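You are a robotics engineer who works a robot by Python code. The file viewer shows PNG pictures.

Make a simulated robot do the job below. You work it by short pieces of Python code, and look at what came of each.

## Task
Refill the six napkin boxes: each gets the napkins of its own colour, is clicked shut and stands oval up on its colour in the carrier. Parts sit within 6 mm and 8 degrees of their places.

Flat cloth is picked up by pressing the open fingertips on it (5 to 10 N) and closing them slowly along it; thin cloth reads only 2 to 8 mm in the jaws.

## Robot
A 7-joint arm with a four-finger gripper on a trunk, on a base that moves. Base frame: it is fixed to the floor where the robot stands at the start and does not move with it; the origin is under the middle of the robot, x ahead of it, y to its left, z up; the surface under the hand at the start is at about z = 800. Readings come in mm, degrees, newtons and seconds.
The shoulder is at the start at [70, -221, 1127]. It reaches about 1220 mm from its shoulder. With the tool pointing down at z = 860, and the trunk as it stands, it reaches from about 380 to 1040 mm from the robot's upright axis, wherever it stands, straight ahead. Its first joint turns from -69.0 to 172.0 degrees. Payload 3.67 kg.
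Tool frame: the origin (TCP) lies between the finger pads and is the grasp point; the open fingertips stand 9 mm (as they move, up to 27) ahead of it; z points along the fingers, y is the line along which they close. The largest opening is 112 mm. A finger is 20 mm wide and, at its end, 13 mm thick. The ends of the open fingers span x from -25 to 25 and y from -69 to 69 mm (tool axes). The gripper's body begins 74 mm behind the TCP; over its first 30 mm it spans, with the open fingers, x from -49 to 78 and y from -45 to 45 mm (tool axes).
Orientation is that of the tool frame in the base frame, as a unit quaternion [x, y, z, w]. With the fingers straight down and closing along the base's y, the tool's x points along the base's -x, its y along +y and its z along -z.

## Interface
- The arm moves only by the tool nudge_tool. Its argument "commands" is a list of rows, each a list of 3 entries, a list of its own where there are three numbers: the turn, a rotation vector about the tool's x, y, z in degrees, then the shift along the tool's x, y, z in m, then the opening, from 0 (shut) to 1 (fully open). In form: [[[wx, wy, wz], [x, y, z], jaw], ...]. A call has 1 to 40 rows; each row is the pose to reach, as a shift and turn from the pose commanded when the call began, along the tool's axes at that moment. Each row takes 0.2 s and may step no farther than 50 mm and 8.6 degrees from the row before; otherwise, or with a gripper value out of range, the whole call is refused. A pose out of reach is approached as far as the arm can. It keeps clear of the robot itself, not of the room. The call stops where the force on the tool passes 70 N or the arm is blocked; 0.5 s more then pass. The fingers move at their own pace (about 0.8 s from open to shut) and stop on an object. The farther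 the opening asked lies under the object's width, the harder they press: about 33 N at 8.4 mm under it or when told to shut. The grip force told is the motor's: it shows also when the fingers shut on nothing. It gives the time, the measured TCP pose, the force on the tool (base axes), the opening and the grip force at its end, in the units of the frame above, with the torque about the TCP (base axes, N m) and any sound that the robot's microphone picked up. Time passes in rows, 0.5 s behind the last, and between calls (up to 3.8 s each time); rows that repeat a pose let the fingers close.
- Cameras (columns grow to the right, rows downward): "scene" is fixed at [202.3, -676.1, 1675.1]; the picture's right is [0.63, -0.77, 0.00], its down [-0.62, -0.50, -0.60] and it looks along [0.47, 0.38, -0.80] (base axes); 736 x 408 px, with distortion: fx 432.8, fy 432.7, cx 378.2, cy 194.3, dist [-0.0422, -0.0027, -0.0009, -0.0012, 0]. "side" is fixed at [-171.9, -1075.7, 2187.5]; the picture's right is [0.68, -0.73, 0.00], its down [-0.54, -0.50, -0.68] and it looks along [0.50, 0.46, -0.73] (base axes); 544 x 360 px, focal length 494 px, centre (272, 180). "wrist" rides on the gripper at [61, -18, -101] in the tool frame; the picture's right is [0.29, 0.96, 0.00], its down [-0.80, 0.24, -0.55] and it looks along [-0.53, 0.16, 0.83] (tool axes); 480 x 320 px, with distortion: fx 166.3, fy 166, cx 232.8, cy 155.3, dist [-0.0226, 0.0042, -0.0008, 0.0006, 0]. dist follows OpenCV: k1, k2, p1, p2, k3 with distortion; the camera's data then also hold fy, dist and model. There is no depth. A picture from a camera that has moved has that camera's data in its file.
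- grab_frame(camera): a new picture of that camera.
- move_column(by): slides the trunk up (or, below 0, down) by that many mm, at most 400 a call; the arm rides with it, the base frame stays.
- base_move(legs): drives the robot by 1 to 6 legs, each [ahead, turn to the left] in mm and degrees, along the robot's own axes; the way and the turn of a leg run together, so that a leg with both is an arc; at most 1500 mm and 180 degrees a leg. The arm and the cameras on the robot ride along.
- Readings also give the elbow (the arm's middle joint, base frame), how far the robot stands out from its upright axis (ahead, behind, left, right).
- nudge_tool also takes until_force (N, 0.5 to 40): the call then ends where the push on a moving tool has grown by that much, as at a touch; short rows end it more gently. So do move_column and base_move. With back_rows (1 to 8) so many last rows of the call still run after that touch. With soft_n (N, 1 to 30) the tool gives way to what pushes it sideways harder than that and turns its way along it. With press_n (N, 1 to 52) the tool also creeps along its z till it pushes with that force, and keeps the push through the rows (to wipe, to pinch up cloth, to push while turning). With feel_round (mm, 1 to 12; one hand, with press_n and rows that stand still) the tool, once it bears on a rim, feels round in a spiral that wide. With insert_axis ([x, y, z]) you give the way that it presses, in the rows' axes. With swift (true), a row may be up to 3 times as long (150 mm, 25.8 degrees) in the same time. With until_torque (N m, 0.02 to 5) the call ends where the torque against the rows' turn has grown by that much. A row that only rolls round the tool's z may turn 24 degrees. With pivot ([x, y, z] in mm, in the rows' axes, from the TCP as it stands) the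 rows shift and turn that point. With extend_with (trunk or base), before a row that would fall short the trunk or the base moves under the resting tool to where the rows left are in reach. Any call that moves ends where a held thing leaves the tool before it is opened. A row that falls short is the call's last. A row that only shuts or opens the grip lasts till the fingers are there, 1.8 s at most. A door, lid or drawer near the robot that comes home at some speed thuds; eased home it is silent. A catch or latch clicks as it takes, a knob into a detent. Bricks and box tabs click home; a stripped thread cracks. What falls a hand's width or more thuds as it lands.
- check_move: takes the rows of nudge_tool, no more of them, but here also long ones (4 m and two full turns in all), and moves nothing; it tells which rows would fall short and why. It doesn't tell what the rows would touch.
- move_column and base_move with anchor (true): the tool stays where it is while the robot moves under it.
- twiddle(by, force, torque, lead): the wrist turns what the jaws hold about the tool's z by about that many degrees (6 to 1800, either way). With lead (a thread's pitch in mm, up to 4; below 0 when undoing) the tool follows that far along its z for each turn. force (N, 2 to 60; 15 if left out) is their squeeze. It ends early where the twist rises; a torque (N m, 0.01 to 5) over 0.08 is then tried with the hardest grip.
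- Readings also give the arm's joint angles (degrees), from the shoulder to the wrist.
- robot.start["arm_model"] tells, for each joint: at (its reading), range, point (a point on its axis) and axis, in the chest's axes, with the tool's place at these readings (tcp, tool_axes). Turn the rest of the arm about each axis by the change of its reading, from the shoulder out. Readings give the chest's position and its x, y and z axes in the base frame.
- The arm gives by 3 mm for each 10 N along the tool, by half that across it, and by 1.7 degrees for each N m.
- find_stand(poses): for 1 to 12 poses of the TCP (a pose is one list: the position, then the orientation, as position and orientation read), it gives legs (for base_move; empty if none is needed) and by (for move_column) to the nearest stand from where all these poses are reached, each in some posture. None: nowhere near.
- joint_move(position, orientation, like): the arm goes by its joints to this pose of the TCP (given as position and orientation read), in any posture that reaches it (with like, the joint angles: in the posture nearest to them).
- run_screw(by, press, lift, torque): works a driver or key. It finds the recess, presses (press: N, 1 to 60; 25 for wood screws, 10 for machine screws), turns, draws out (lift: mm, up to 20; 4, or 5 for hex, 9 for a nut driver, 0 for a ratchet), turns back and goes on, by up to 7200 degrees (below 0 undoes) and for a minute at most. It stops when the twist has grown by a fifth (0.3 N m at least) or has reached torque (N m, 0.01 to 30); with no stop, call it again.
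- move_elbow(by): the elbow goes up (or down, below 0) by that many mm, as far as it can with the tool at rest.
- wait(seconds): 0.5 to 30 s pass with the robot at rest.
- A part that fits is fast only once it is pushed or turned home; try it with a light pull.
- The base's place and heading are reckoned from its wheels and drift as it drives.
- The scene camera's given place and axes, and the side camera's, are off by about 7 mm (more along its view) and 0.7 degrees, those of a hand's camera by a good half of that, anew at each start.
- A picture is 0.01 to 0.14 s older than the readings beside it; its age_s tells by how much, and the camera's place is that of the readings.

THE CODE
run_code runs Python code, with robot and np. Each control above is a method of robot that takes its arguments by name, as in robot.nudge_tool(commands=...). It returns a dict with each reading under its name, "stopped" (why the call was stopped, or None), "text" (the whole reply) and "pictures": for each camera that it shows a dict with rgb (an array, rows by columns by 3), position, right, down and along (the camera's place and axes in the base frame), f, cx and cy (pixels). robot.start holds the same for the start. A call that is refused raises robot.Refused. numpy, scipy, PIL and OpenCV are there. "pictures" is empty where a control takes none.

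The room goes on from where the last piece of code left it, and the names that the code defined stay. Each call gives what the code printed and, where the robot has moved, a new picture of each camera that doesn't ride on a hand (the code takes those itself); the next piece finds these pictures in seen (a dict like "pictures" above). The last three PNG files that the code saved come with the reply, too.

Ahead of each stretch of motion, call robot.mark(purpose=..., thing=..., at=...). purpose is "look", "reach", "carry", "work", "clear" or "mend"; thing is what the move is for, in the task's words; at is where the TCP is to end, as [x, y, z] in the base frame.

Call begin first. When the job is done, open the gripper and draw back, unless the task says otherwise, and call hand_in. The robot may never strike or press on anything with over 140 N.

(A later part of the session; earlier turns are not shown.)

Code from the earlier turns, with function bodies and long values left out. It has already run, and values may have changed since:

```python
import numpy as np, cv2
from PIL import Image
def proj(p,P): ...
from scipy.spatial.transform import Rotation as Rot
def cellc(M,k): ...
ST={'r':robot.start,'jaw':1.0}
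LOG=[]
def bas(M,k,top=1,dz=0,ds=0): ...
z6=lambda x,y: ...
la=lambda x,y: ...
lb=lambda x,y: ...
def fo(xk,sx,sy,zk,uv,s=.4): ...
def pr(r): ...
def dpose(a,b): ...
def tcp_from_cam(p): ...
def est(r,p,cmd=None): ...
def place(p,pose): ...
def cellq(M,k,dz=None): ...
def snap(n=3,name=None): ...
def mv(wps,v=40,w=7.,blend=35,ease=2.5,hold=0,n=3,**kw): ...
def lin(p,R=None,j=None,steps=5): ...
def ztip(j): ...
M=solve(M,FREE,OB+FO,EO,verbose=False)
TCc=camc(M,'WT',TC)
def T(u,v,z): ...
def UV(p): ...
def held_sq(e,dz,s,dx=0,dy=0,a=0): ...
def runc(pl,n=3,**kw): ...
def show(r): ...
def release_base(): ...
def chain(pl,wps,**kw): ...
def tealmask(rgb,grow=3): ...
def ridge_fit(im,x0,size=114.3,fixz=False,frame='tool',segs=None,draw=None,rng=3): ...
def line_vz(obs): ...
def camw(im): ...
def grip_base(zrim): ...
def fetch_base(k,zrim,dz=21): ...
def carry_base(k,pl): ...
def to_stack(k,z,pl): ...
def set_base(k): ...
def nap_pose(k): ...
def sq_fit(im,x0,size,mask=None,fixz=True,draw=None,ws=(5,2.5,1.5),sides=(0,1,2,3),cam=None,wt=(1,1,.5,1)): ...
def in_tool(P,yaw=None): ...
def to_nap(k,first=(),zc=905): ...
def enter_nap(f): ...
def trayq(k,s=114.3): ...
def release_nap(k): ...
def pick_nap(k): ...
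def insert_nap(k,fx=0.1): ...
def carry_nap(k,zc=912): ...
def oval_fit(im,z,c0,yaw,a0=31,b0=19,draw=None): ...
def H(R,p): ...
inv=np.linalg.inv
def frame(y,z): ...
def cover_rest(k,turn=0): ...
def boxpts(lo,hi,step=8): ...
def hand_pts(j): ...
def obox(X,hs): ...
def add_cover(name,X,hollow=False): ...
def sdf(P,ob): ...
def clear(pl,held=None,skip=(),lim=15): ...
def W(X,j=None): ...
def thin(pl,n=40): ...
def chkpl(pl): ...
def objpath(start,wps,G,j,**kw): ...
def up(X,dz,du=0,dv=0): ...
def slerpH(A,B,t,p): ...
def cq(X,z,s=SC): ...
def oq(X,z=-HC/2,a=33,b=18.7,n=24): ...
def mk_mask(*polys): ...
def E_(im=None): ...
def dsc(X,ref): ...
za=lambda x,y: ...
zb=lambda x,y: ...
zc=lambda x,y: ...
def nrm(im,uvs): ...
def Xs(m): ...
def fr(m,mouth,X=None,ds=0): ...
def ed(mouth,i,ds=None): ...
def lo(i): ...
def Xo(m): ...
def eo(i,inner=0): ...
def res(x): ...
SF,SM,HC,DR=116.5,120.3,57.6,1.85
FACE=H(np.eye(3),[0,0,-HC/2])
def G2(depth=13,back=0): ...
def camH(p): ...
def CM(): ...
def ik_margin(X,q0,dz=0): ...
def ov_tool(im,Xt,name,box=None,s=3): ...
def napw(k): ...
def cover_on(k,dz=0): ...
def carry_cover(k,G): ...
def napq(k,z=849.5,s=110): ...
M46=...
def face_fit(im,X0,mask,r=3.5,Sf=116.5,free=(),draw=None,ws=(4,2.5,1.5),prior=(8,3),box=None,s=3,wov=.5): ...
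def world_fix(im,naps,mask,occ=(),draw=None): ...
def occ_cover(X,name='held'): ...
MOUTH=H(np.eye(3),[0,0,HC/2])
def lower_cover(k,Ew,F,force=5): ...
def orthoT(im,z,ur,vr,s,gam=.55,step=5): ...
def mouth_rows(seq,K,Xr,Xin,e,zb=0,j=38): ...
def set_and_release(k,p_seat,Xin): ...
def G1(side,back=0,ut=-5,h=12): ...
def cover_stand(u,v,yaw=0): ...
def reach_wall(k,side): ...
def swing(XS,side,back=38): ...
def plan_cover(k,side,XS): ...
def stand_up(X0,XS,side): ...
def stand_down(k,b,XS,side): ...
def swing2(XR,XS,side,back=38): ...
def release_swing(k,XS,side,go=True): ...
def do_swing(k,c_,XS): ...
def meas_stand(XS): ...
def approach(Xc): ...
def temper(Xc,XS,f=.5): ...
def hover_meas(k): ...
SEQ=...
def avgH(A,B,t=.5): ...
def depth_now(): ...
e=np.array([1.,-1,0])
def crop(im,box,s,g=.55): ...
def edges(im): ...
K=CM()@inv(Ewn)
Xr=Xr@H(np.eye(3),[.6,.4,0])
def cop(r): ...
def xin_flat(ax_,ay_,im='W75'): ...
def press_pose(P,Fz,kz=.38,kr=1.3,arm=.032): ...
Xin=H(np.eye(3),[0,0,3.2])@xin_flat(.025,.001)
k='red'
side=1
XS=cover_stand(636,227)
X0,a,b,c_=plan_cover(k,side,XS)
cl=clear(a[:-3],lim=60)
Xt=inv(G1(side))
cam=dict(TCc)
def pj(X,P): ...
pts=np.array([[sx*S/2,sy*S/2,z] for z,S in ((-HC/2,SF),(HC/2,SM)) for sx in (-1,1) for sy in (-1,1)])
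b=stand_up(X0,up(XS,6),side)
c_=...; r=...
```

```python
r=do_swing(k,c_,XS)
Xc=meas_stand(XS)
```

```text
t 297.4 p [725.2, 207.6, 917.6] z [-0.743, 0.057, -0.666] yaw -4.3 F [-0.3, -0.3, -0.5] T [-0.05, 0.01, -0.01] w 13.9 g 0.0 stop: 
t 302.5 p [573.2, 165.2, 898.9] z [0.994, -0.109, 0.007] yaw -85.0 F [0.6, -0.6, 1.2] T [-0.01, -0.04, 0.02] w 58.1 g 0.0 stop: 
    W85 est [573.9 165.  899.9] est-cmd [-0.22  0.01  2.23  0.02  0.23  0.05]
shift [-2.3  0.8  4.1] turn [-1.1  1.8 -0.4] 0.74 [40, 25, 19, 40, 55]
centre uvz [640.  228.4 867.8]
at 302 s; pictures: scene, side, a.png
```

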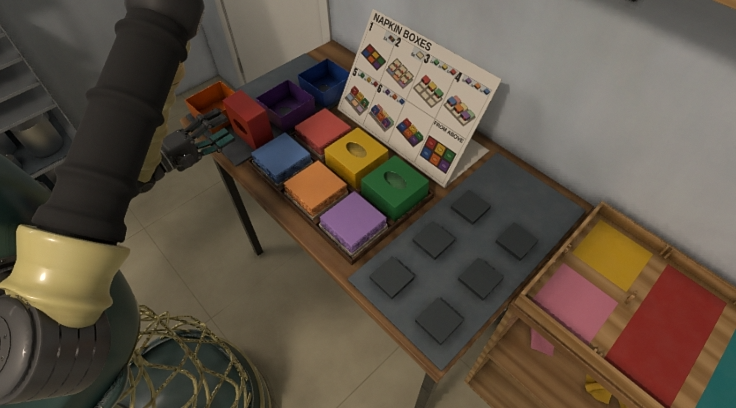

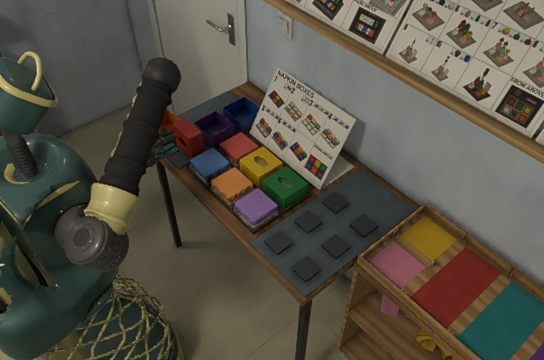

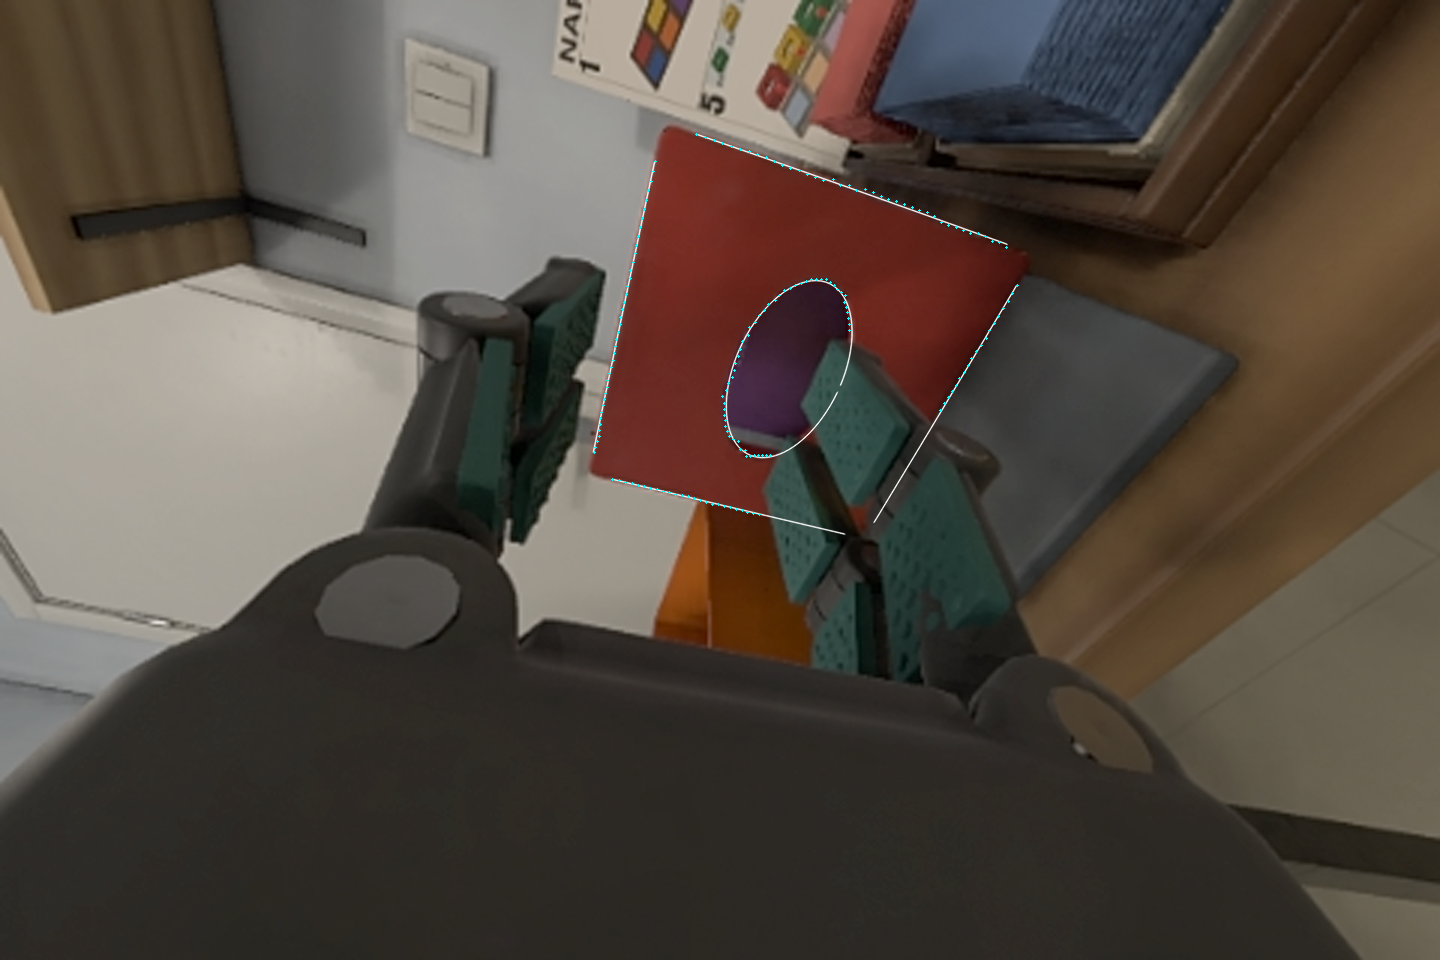

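```python
def grasp_oval(k,Xc,XS):
    Xc2=temper(Xc,XS,.6)
    off=CM()[:3,3]-E_()[:3,3]; Xc2[:3,3]+=(np.array([.5,.7,-.9])-off)*.6
    pl=approach(Xc2); t=chkpl(pl); print(t)
    if 'every row' not in t: return None
    r=runc(pl,n=4); print(r['gripper_width'],r['grip_force'],r['force'])
    Fn=inv(G2())@FACE; F,_,rms,cnt=face_fit(ST['im'],Fn,M46,3,draw='a.png'); D=inv(Fn)@F; print('shift',D[:3,3].round(1),'turn',np.degrees(Rot.from_matrix(D[:3,:3]).as_rotvec()).round(1),rms,cnt)
    add_cover('c_'+k,None); d=carry_cover(k,G2())
    print(len(d),clear(d,inv(G2())),chkpl(d))
    return F,d
F1,d=grasp_oval(k,Xc,XS)
```

```text
every row is in reach
t 305.2 p [615.4, 160.5, 902.4] z [0.994, -0.1, 0.052] yaw -101.6 F [-0.9, 0.8, -0.3] T [-0.05, 0.02, 0.02] w 46.4 g 31.5 stop: 
    {'mean force': [0.3, 0.04, 0.06]}
    W86 est [615.8 160.7 903.1] est-cmd [-0.67 -0.76  1.94 -0.09 -0.17 -0.08]
46.4 31.5 [-0.9, 0.8, -0.3]
shift [ 0.2 -0.5  1.4] turn [0.6 0.9 0.2] 0.74 [9, 19, 23, 36, 29]
17 {('cover', 'table'): (10.4, 0.0), ('cover', 'carrier'): (12.0, 0.0), ('cover', 'box_red'): (12.5, 16.0)} every row is in reach
at 305 s; pictures: scene, side, a.png
```

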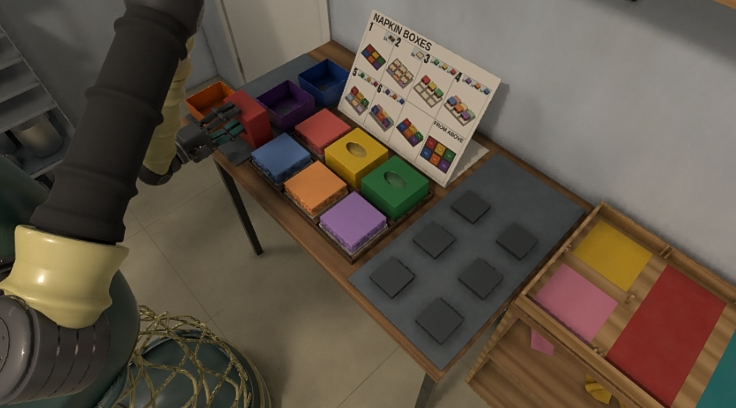

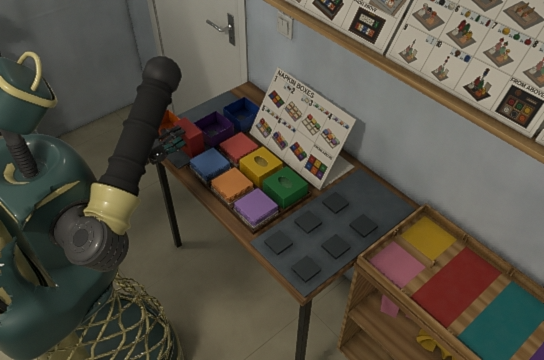

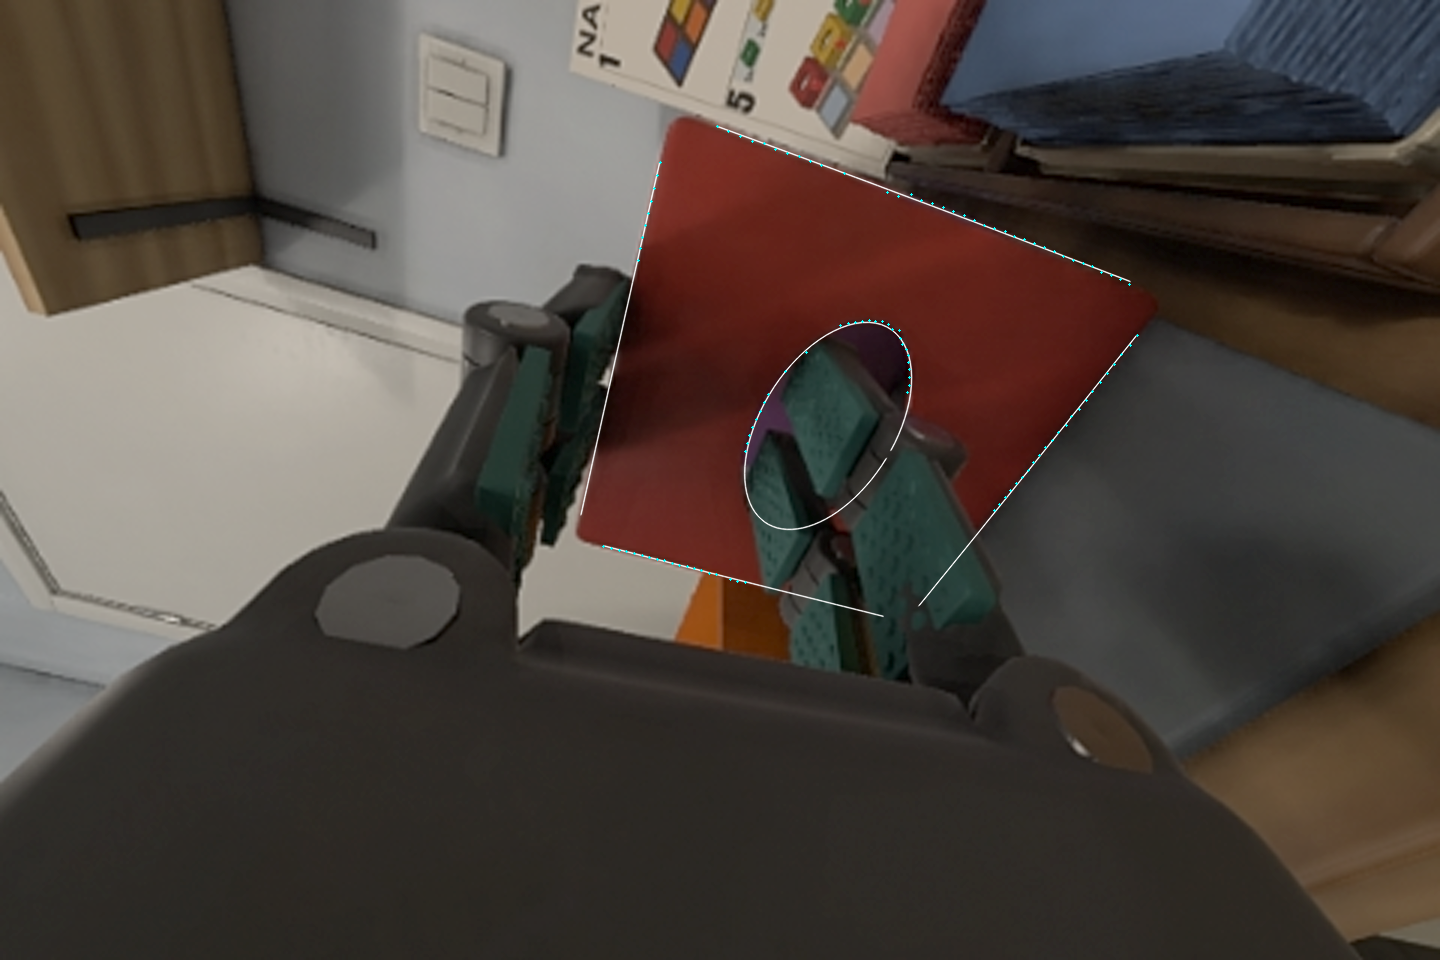

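```python
robot.mark(purpose='carry',thing=k+' cover',at=(cover_on(k,0)@G2())[:3,3].tolist())
r=runc(d,n=8)
F,Ew=hover_meas(k)
```

```text
t 309.1 p [817.3, -4.7, 938.4] z [0.034, 0.001, -0.999] yaw 84.2 F [0.4, 0.3, -1.1] T [-0.02, 0.0, -0.01] w 46.4 g 32.5 stop: 
    W87 est [817.7  -4.6 938.2] est-cmd [-0.61 -0.69  2.44  0.19 -0.19  0.16]
in hand shift [-0.5 -0.7  0.5] turn [0.6 0.1 1.3] 0.82 [9, 21, 22, 35, 30]
world fix [ 1.4 -0.8 -1.5] [ 0.01 -0.06  0.06]
at 309 s; pictures: scene, side, a.png, b.png
```

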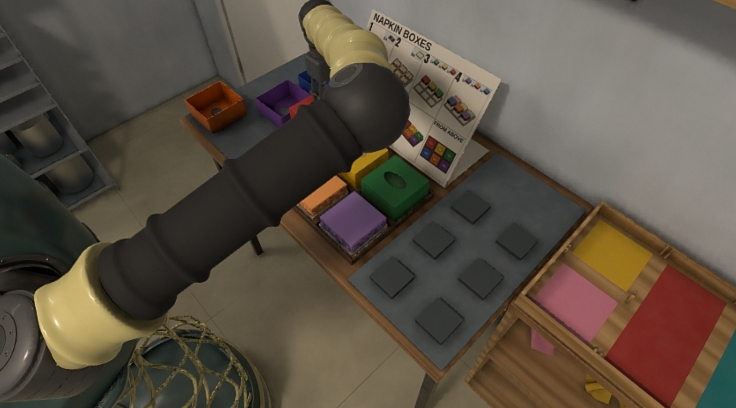

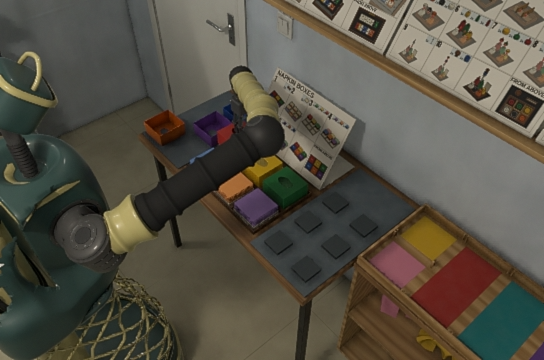

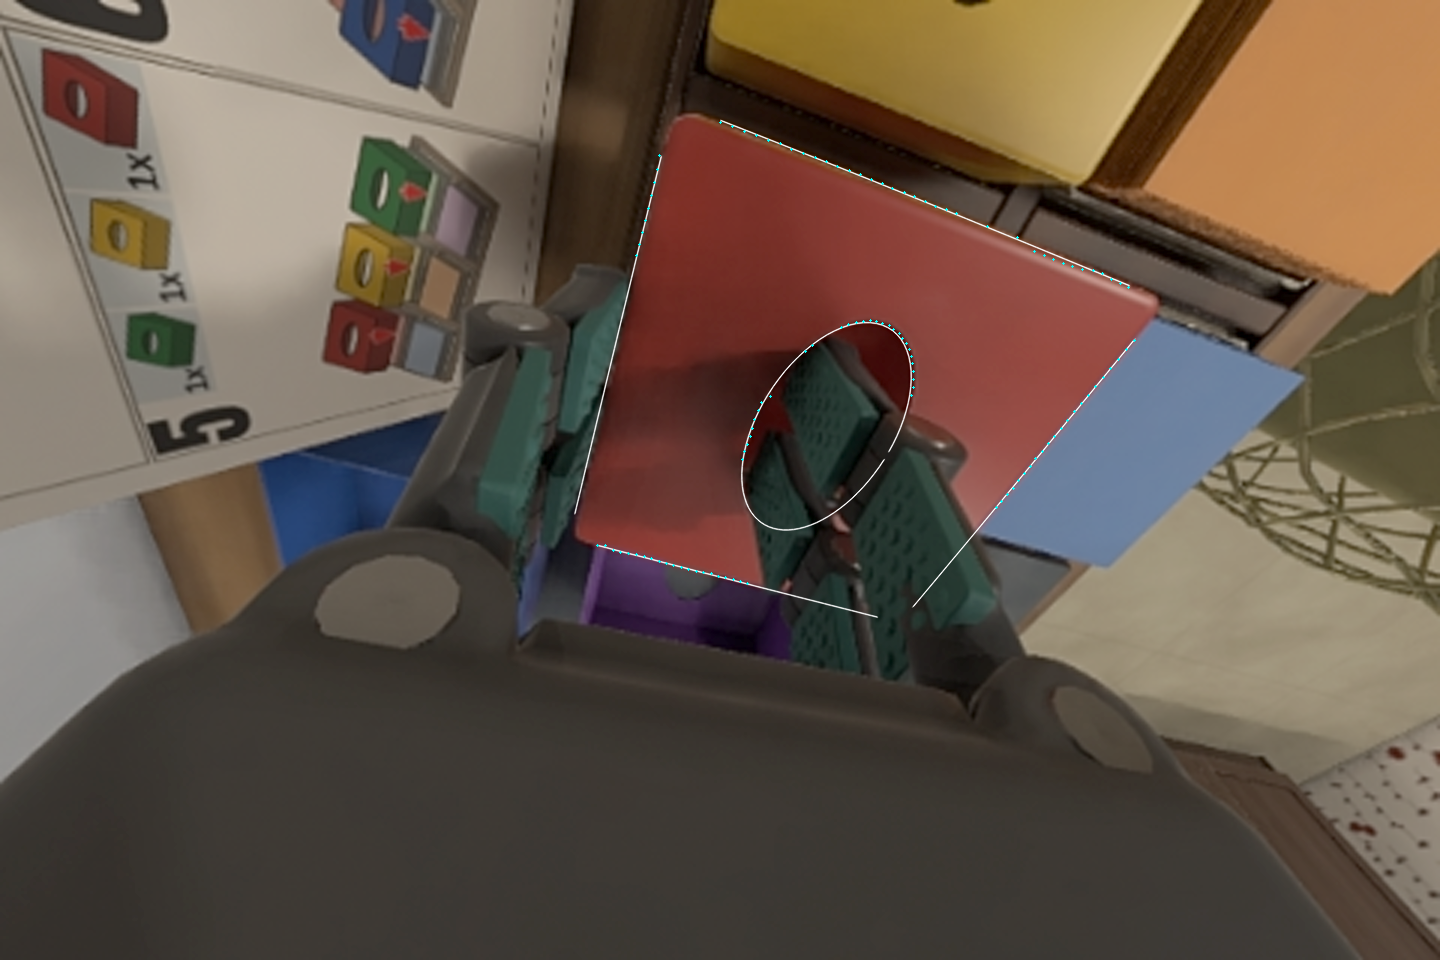

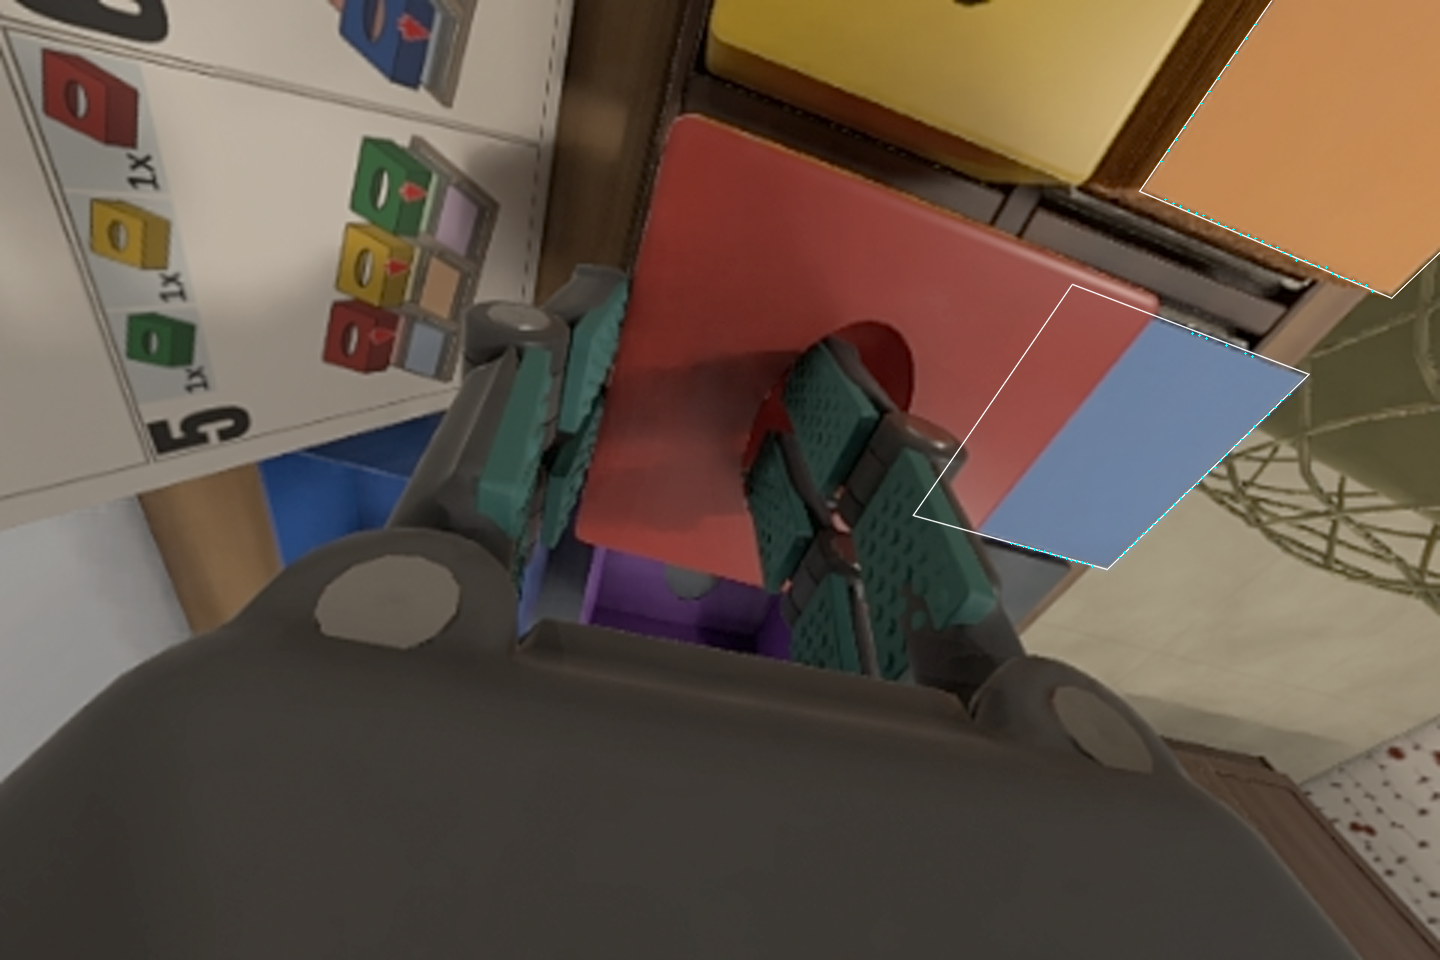

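```python
cc=UV(cellc(M,k)); print(cc,UV(cellc(M,'yellow')))
o=orthoT(ST['im'],817,(620,870),(-30,40),5,gam=.45,step=10)
o2=orthoT('W69',817,(620,870),(-310,-240),5,gam=.45,step=10)
o3=orthoT('W58',817,(620,870),(-170,-100),5,gam=.45,step=10)
Image.fromarray(np.hstack([o,o3,o2])).save('a.png')
```

```text
[777.89140433  85.98505064   0.        ] [777.89140433 -53.94297432   0.        ]
at 309 s; pictures: a.png
```

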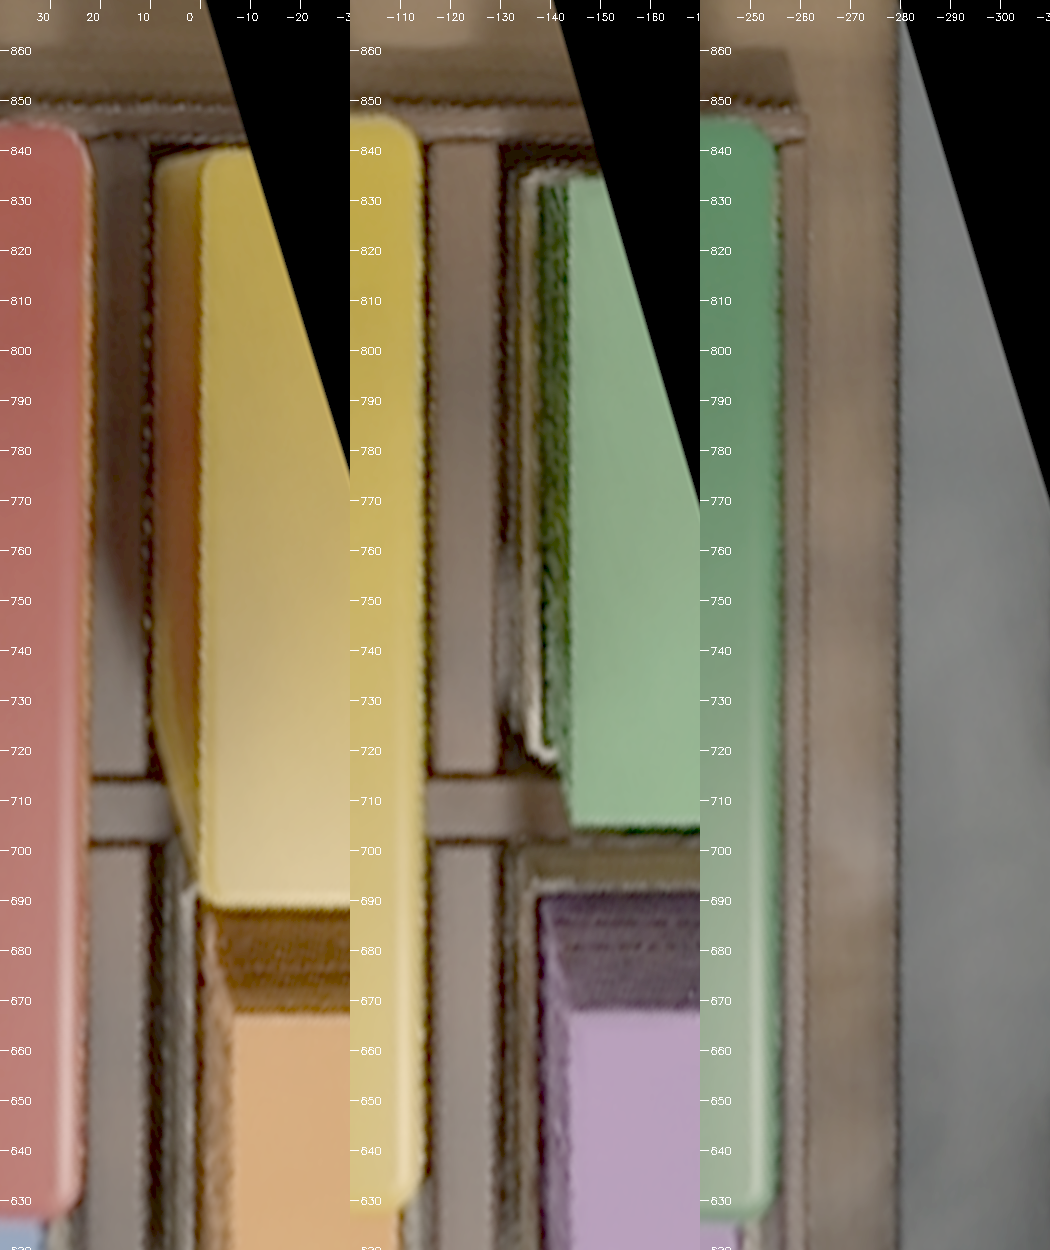

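```python
ZB=1.5
def lower2(k,F1,F,fu,fv,yaw=None):
    global Xin,Xr,K,Ew
    Fn=inv(G2())@FACE; D=inv(Fn)@avgH(F1,F); w=Rot.from_matrix(D[:3,:3]).as_rotvec()
    w[2]=np.radians(yaw) if yaw is not None else (w[2]+np.radians(-.45))/2
    Xin=Fn@H(Rot.from_rotvec(w).as_matrix(),D[:3,3])@inv(FACE)@MOUTH
    Xr=cover_on(k,819.6-808.5)@MOUTH; Ew=up(E_(),0,fu,fv); K=CM()@inv(Ew)
    print('in hand',D[:3,3].round(1),np.degrees(w).round(2),'now',depth_now(),'target off cell',(Xr[:3,3]-cellc(M,k))[:2].round(1))
    pl=mouth_rows(SEQ[:-1]+[(0,13.5,0)],K,Xr,Xin,e,ZB); t=chkpl(pl); print(t)
    if 'every row' not in t: return
    r=runc(pl,until_force=5,n=3); print(r.get('heard'),r['stopped'],depth_now(),'mouth',(E_()@Xin)[:3,3].round(1))
    return r
r=lower2(k,F1,F,-.3,-1.1)
```

```text
in hand [-0.1 -0.6  1. ] [0.61 0.5  0.17] now (array([  1. ,  -2.9, -42.8]), array([0.4, 0.3, 0. ])) target off cell [ 1.1 -0.3]
every row is in reach
t 313.5 p [818.4, -1.5, 884.9] z [0.037, 0.012, -0.999] yaw 84.0 F [0.4, -1.4, 0.9] T [0.1, 0.05, 0.02] w 46.4 g 31.7 stop: stopped in row 19: the force on the tool changed by as much as was ask
    {'heard': 'snap'}
    W88 est [818.7  -2.1 885. ] est-cmd [-0.21 -0.28  0.34  0.58  0.1   0.06]
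snap stopped in row 19: the force on the tool changed by as much as was asked; the commanded pose now lies on the row's line, as far along as the tool got (array([0. , 0. , 8.5]), array([-0.,  0., -0.])) mouth [784.    1.6 810.7]
at 314 s; pictures: scene, side
```

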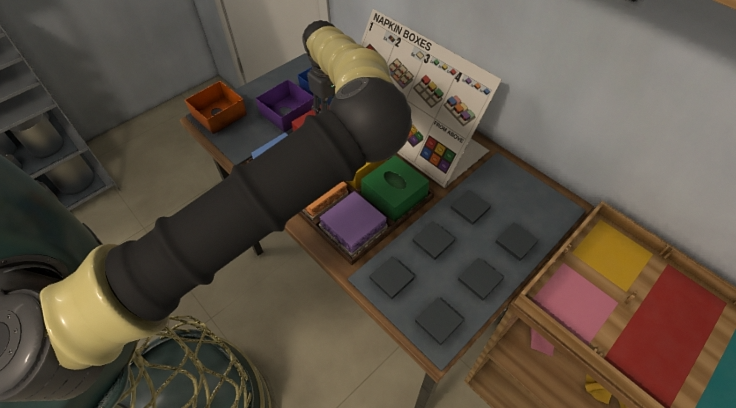

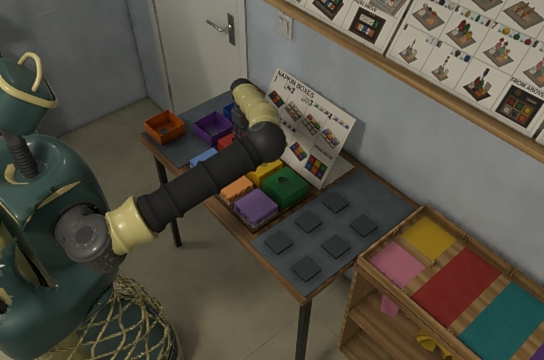

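```python
def pull_release(k):
    p,R=ST['cmd']; p=p.copy()
    robot.mark(purpose='work',thing=k+' box',at=(p+[0,0,4.5]).tolist())
    r=runc([(p+[0,0,dz],R,38) for dz in (2.5,4.5,4.5,4.5,4.5,4.5)],n=0)
    ok=r['mean force'][2]<-1.25 and not r.get('heard'); print('holds' if ok else 'NOT SURE',r['mean force'])
    if ok: set_and_release(k,p,Xin); print([L.get('heard') for L in LOG[-2:]])
    return ok
if pull_release(k):
    k='purple'; side=-1; XS=cover_stand(636,238)
    X0,a,b,c_=plan_cover(k,side,XS)
    print([np.round(UV(q[0])).tolist() for q in a[::2]])
```

```text
t 314.9 p [817.9, -1.1, 889.5] z [0.038, -0.001, -0.999] yaw 84.1 F [-0.4, 0.8, -2.4] T [0.01, -0.07, 0.0] w 46.4 g 31.6 stop: 
    {'mean force': [-0.11, -0.03, -1.74]}
holds [-0.11, -0.03, -1.74]
t 315.5 p [817.2, -1.5, 885.2] z [0.031, 0.004, -0.999] yaw 84.0 F [-1.6, -2.1, 1.4] T [0.05, 0.0, 0.02] w 46.4 g 32.0 stop: 
    W89 est [817.6  -2.  885.6] est-cmd [-1.3  -0.13  1.27  0.01  0.28  0.09]
box at [782.9   1.1 840.2] off its cell [0.3 1. ]
t 317.2 p [816.5, -2.8, 908.7] z [0.037, 0.001, -0.999] yaw 84.1 F [-0.8, 0.4, -0.1] T [-0.03, -0.02, 0.0] w 53.4 g 0.1 stop: 
[None, None]
reach 21 {('hand', 'box_red'): (-0.3, 16.0), ('hand', 'c_purple1'): (6.4, 16.5), ('hand', 'c_purple3'): (7.2, 17.0)}
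stand 19 {('hand', 'box_red'): (8.9, 0.0), ('cover', 'table'): (-0.6, 20.0)}
swing 29 {('hand', 'c_purple1'): (6.3, 3.0), ('hand', 'c_purple3'): (2.2, 0.0)}
every row is in reach
[[809.0, 92.0, 917.0], [790.0, 107.0, 940.0], [774.0, 119.0, 941.0], [758.0, 131.0, 941.0], [743.0, 144.0, 942.0], [727.0, 156.0, 943.0], [711.0, 168.0, 943.0], [710.0, 178.0, 925.0], [743.0, 180.0, 879.0], [748.0, 181.0, 872.0], [748.0, 181.0, 872.0]]
at 317 s; pictures: scene, side
```

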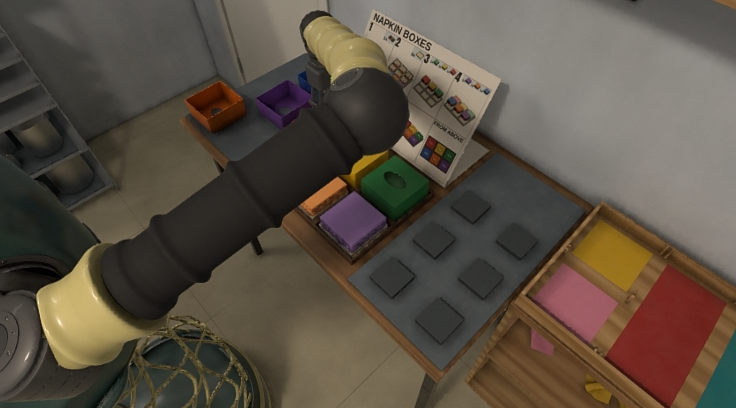

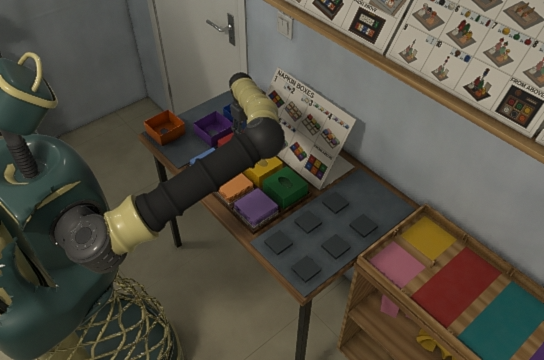

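```python
side=1; XS=cover_stand(636,227)
X0,a,b,c_=plan_cover(k,side,XS)
print([np.round(UV(q[0])).tolist() for q in a[::2]])
add_cover('c_'+k,cover_rest(k),True); print(clear(a,lim=40)); add_cover('c_'+k,None)
print(clear(b,inv(G1(side)),lim=30))
print(np.degrees(np.arctan2(X0[1,0],X0[0,0])))
```

```text
reach 21 {('hand', 'c_purple1'): (6.4, 16.5), ('hand', 'c_purple2'): (7.2, 17.0), ('hand', 'c_orange'): (13.3, 17.0)}
stand 19 {('hand', 'c_orange'): (13.3, 0.0), ('cover', 'table'): (-0.6, 20.0), ('cover', 'carrier'): (11.0, 20.0)}
swing 29 {('hand', 'c_purple1'): (6.3, 3.0), ('hand', 'c_purple2'): (2.2, 0.0), ('hand', 'c_orange'): (12.9, 3.5)}
every row is in reach
[[810.0, 93.0, 917.0], [795.0, 120.0, 940.0], [778.0, 152.0, 941.0], [760.0, 183.0, 941.0], [743.0, 214.0, 942.0], [725.0, 246.0, 943.0], [708.0, 277.0, 943.0], [706.0, 300.0, 925.0], [738.0, 300.0, 879.0], [744.0, 300.0, 872.0], [744.0, 300.0, 872.0]]
{('hand', 'box_red'): (21.9, 0.0), ('hand', 'c_purple3'): (39.8, 6.0), ('hand', 'c_purple1'): (6.4, 16.5), ('hand', 'c_orange'): (13.3, 20.0), ('hand', 'c_purple2'): (-0.8, 18.5), ('hand', 'table'): (28.8, 17.0)}
{('hand', 'c_orange'): (20.0, 18.0), ('cover', 'c_blue'): (29.2, 0.0), ('cover', 'table'): (8.4, 18.0), ('cover', 'carrier'): (11.0, 18.0), ('cover', 'box_blue'): (25.9, 16.0)}
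-4.111567860317786
at 317 s; pictures: scene, side
```

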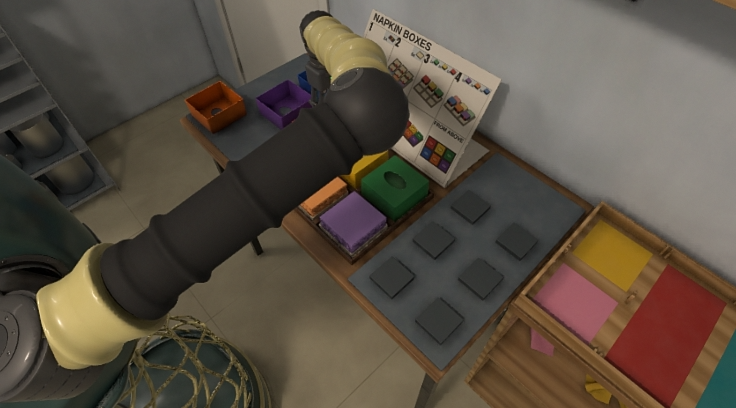

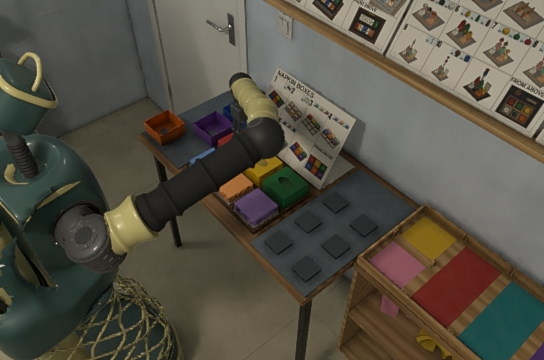

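```python
robot.mark(purpose='reach',thing=k+' cover',at=a[-1][0].tolist())
r=runc(a,n=3)
ov_tool(ST['im'],inv(G1(side)),'a.png',s=2)
```

```text
t 322.4 p [771.0, 215.5, 872.6] z [0.642, -0.072, -0.763] yaw -4.1 F [0.0, 1.3, -0.9] T [0.0, -0.02, 0.0] w 2.1 g 28.6 stop: 
    {'mean force': [-0.21, 0.33, -0.05]}
    W90 est [771.9 215.7 872.6] est-cmd [-0.25 -0.45  0.33 -0.01 -0.11  0.  ]
at 322 s; pictures: scene, side, a.png
```

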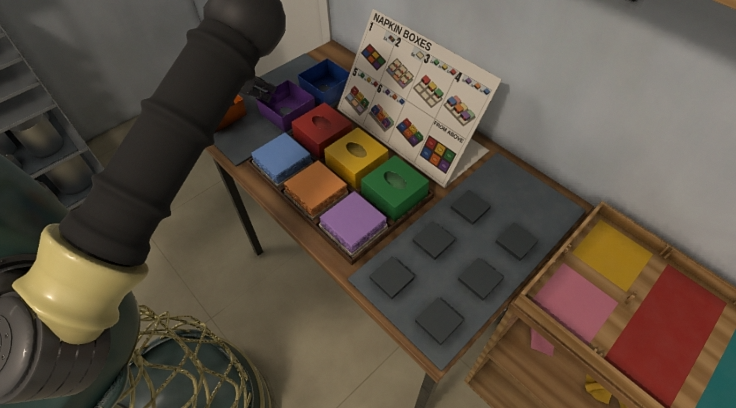

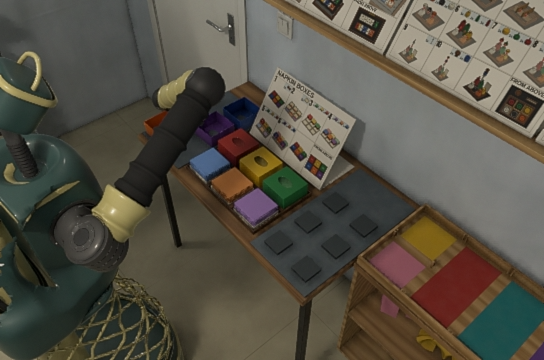

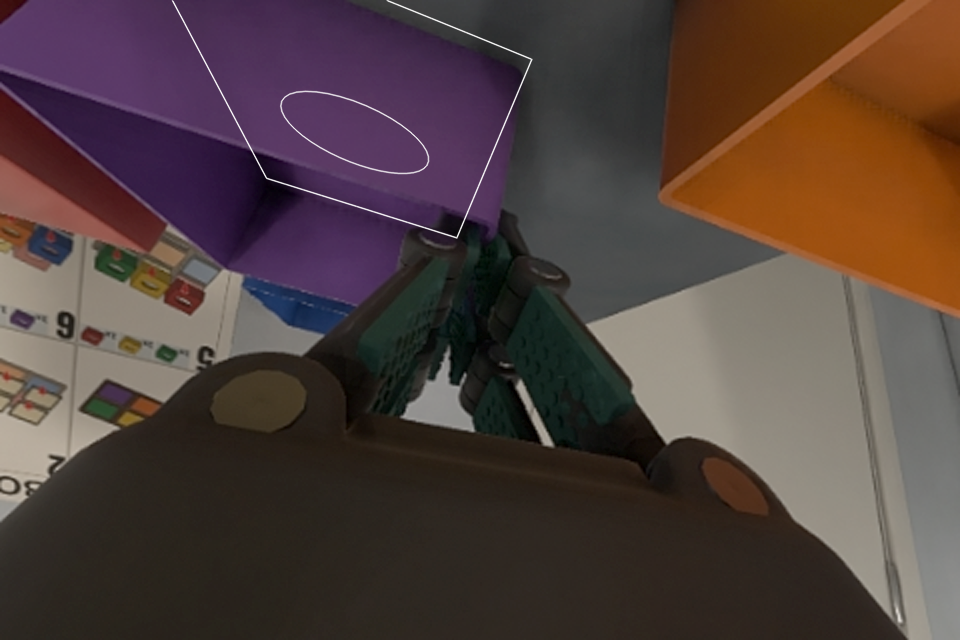

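```python
def stand_all(k,b,XS,side):
    robot.mark(purpose='carry',thing=k+' cover',at=(XS@G1(side))[:3,3].tolist())
    r=runc(b,n=0)
    if r['stopped'] or r['gripper_width']<1.2: return None
    p,R=ST['cmd']; p0=p.copy()
    r=runc([(p-[0,0,dz],R,0) for dz in (3,5,7,9,11,13)],until_force=3)
    print(r['stopped'], 'moved',(ST['cmd'][0]-p0).round(1))
    ov_tool(ST['im'],inv(G1(side)),'a.png',s=2)
    return release_swing(k,XS,side)
c_=stand_all(k,b,XS,side)
```

```text
t 326.6 p [699.5, 213.0, 898.2] z [-0.745, 0.058, -0.665] yaw -4.4 F [-0.1, 0.0, -0.8] T [0.06, -0.01, -0.01] w 2.1 g 28.8 stop: 
t 328.1 p [698.7, 212.8, 893.6] z [-0.746, 0.055, -0.663] yaw -4.4 F [-0.5, -0.2, 1.3] T [0.01, 0.11, -0.05] w 2.1 g 28.9 stop: stopped in row 5: the force on the tool changed by as much as was aske
    W91 est [698.3 211.9 893.7] est-cmd [-1.29  1.06  0.3  -0.09  0.31 -0.04]
stopped in row 5: the force on the tool changed by as much as was asked; the commanded pose now lies on the row's line, as far along as the tool got moved [ 0.  0. -5.]
dz 4.0 29 {('hand', 'c_purple1'): (3.4, 1.5), ('hand', 'c_purple2'): (2.2, 0.0), ('hand', 'c_orange'): (12.9, 1.0)}
every row is in reach
at 328 s; pictures: scene, side, a.png
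```

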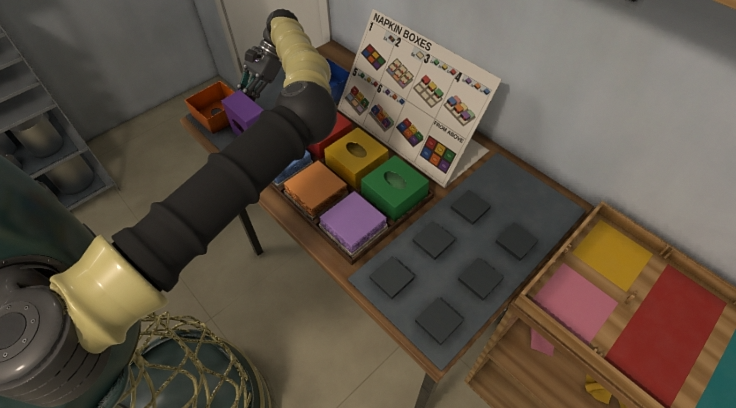

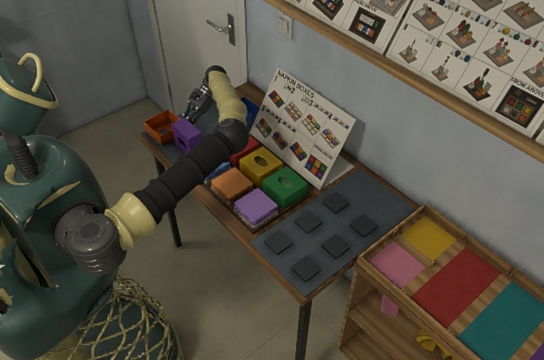

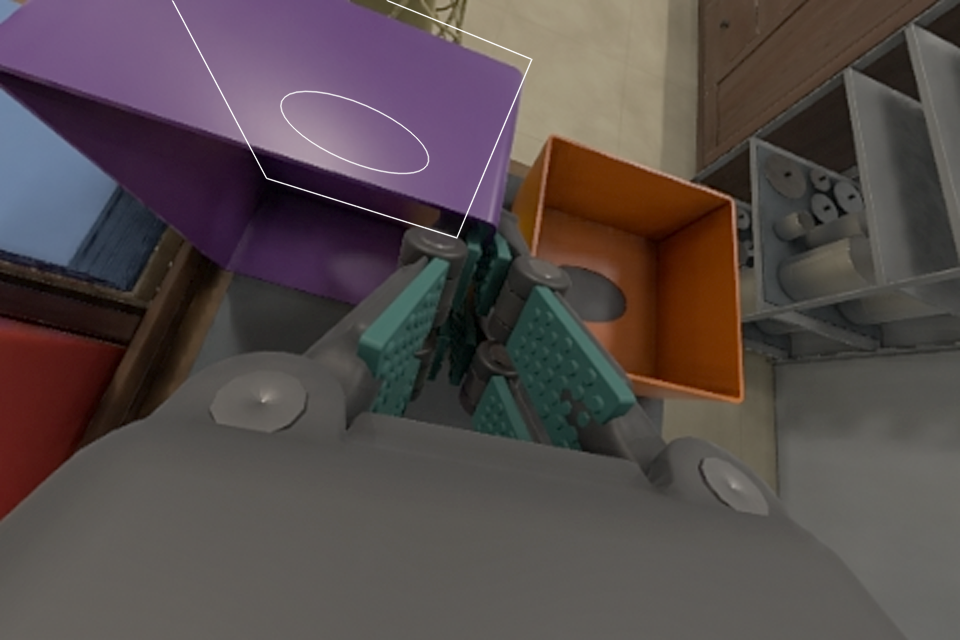

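```python
r=do_swing(k,c_,XS)
Xc=meas_stand(XS)
```

```text
t 329.7 p [724.6, 209.2, 915.3] z [-0.744, 0.064, -0.665] yaw -4.7 F [0.0, 0.0, -0.6] T [0.02, 0.03, 0.0] w 14.0 g 0.1 stop: 
t 334.9 p [571.8, 165.4, 896.4] z [0.994, -0.109, 0.013] yaw -97.5 F [0.0, -0.3, -0.6] T [-0.01, 0.03, 0.03] w 57.9 g 0.1 stop: 
    W92 est [573.  165.  897.5] est-cmd [-1.16  0.09 -0.23  0.01  0.    0.03]
shift [-2.8  0.6  0.5] turn [-1.3  2.1 -0.3] 0.72 [38, 26, 15, 36, 56]
centre uvz [636.4 228.3 868.1]
at 335 s; pictures: scene, side, a.png
```

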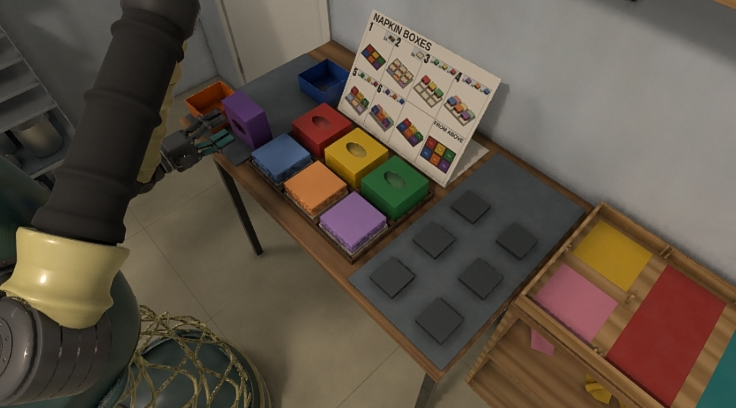

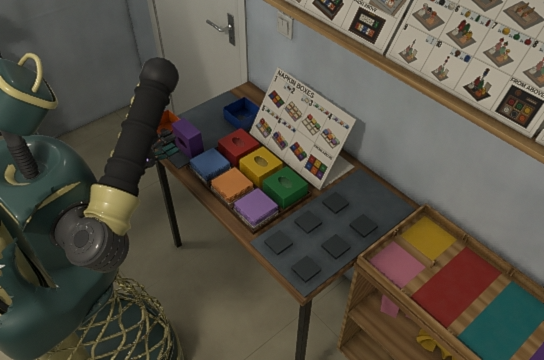

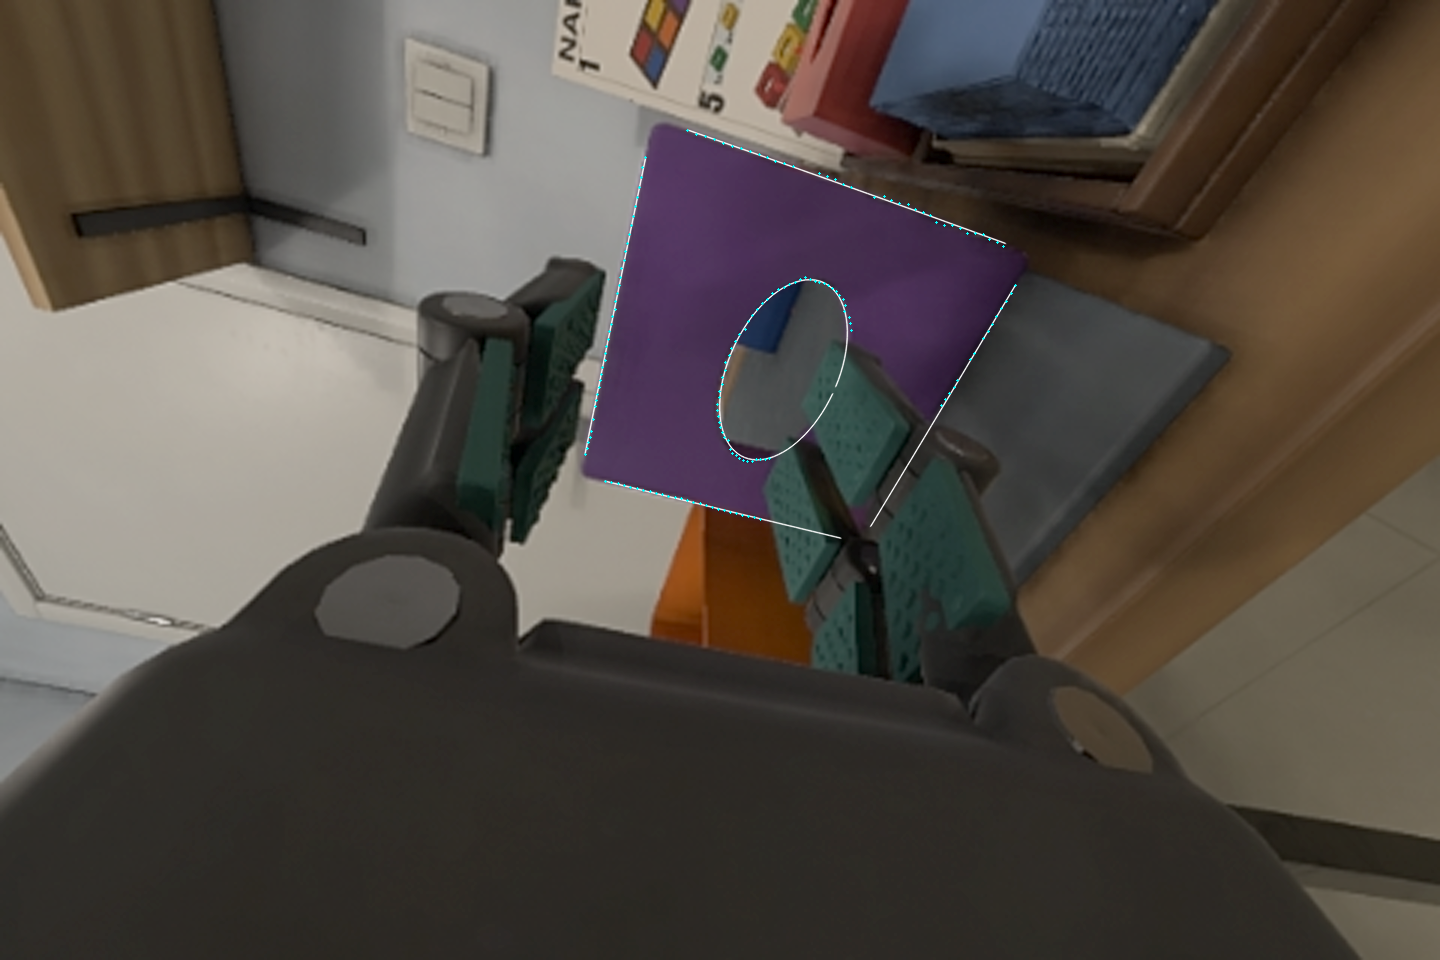

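```python
def grasp_oval(k,Xc,XS):
    Xc2=temper(Xc,XS,.6)
    off=CM()[:3,3]-E_()[:3,3]; Xc2[0,3]+=(1.2-off[0])*.7
    pl=approach(Xc2); t=chkpl(pl); print(t)
    if 'every row' not in t: return None
    r=runc(pl,n=4); print(r['gripper_width'],r['grip_force'],r['force'])
    Fn=inv(G2())@FACE; F,_,rms,cnt=face_fit(ST['im'],Fn,M46,3,draw='a.png'); D=inv(Fn)@F; print('shift',D[:3,3].round(1),'turn',np.degrees(Rot.from_matrix(D[:3,:3]).as_rotvec()).round(1),rms,cnt)
    add_cover('c_'+k,None); d=carry_cover(k,G2())
    print(len(d),clear(d,inv(G2())),chkpl(d))
    return F,d
F1,d=grasp_oval(k,Xc,XS)
print('seated',clear([W(cover_on(k,20)@G2(),46),W(cover_on(k,2)@G2(),46),W(cover_on(k,2)@G2(),54)],lim=30))
```

```text
every row is in reach
t 337.5 p [612.9, 160.7, 901.9] z [0.995, -0.091, 0.043] yaw -104.4 F [-0.7, 0.7, 0.9] T [-0.03, -0.04, 0.03] w 46.4 g 31.9 stop: 
    {'mean force': [-0.62, 0.55, 0.76]}
    W93 est [613.5 160.7 903. ] est-cmd [-0.13 -0.35 -0.02 -0.26  0.04  0.24]
46.4 31.9 [-0.7, 0.7, 0.9]
shift [ 0.2 -0.5  0.8] turn [ 0.5 -0.1  0.2] 1.02 [9, 20, 21, 38, 26]
21 {('cover', 'table'): (12.2, 0.0), ('cover', 'carrier'): (11.6, 0.0), ('cover', 'box_purple'): (12.5, 20.0)} every row is in reach
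seated {('hand', 'box_green'): (2.4, 2.0), ('hand', 'box_purple'): (6.7, 1.0)}
at 338 s; pictures: scene, side, a.png
```

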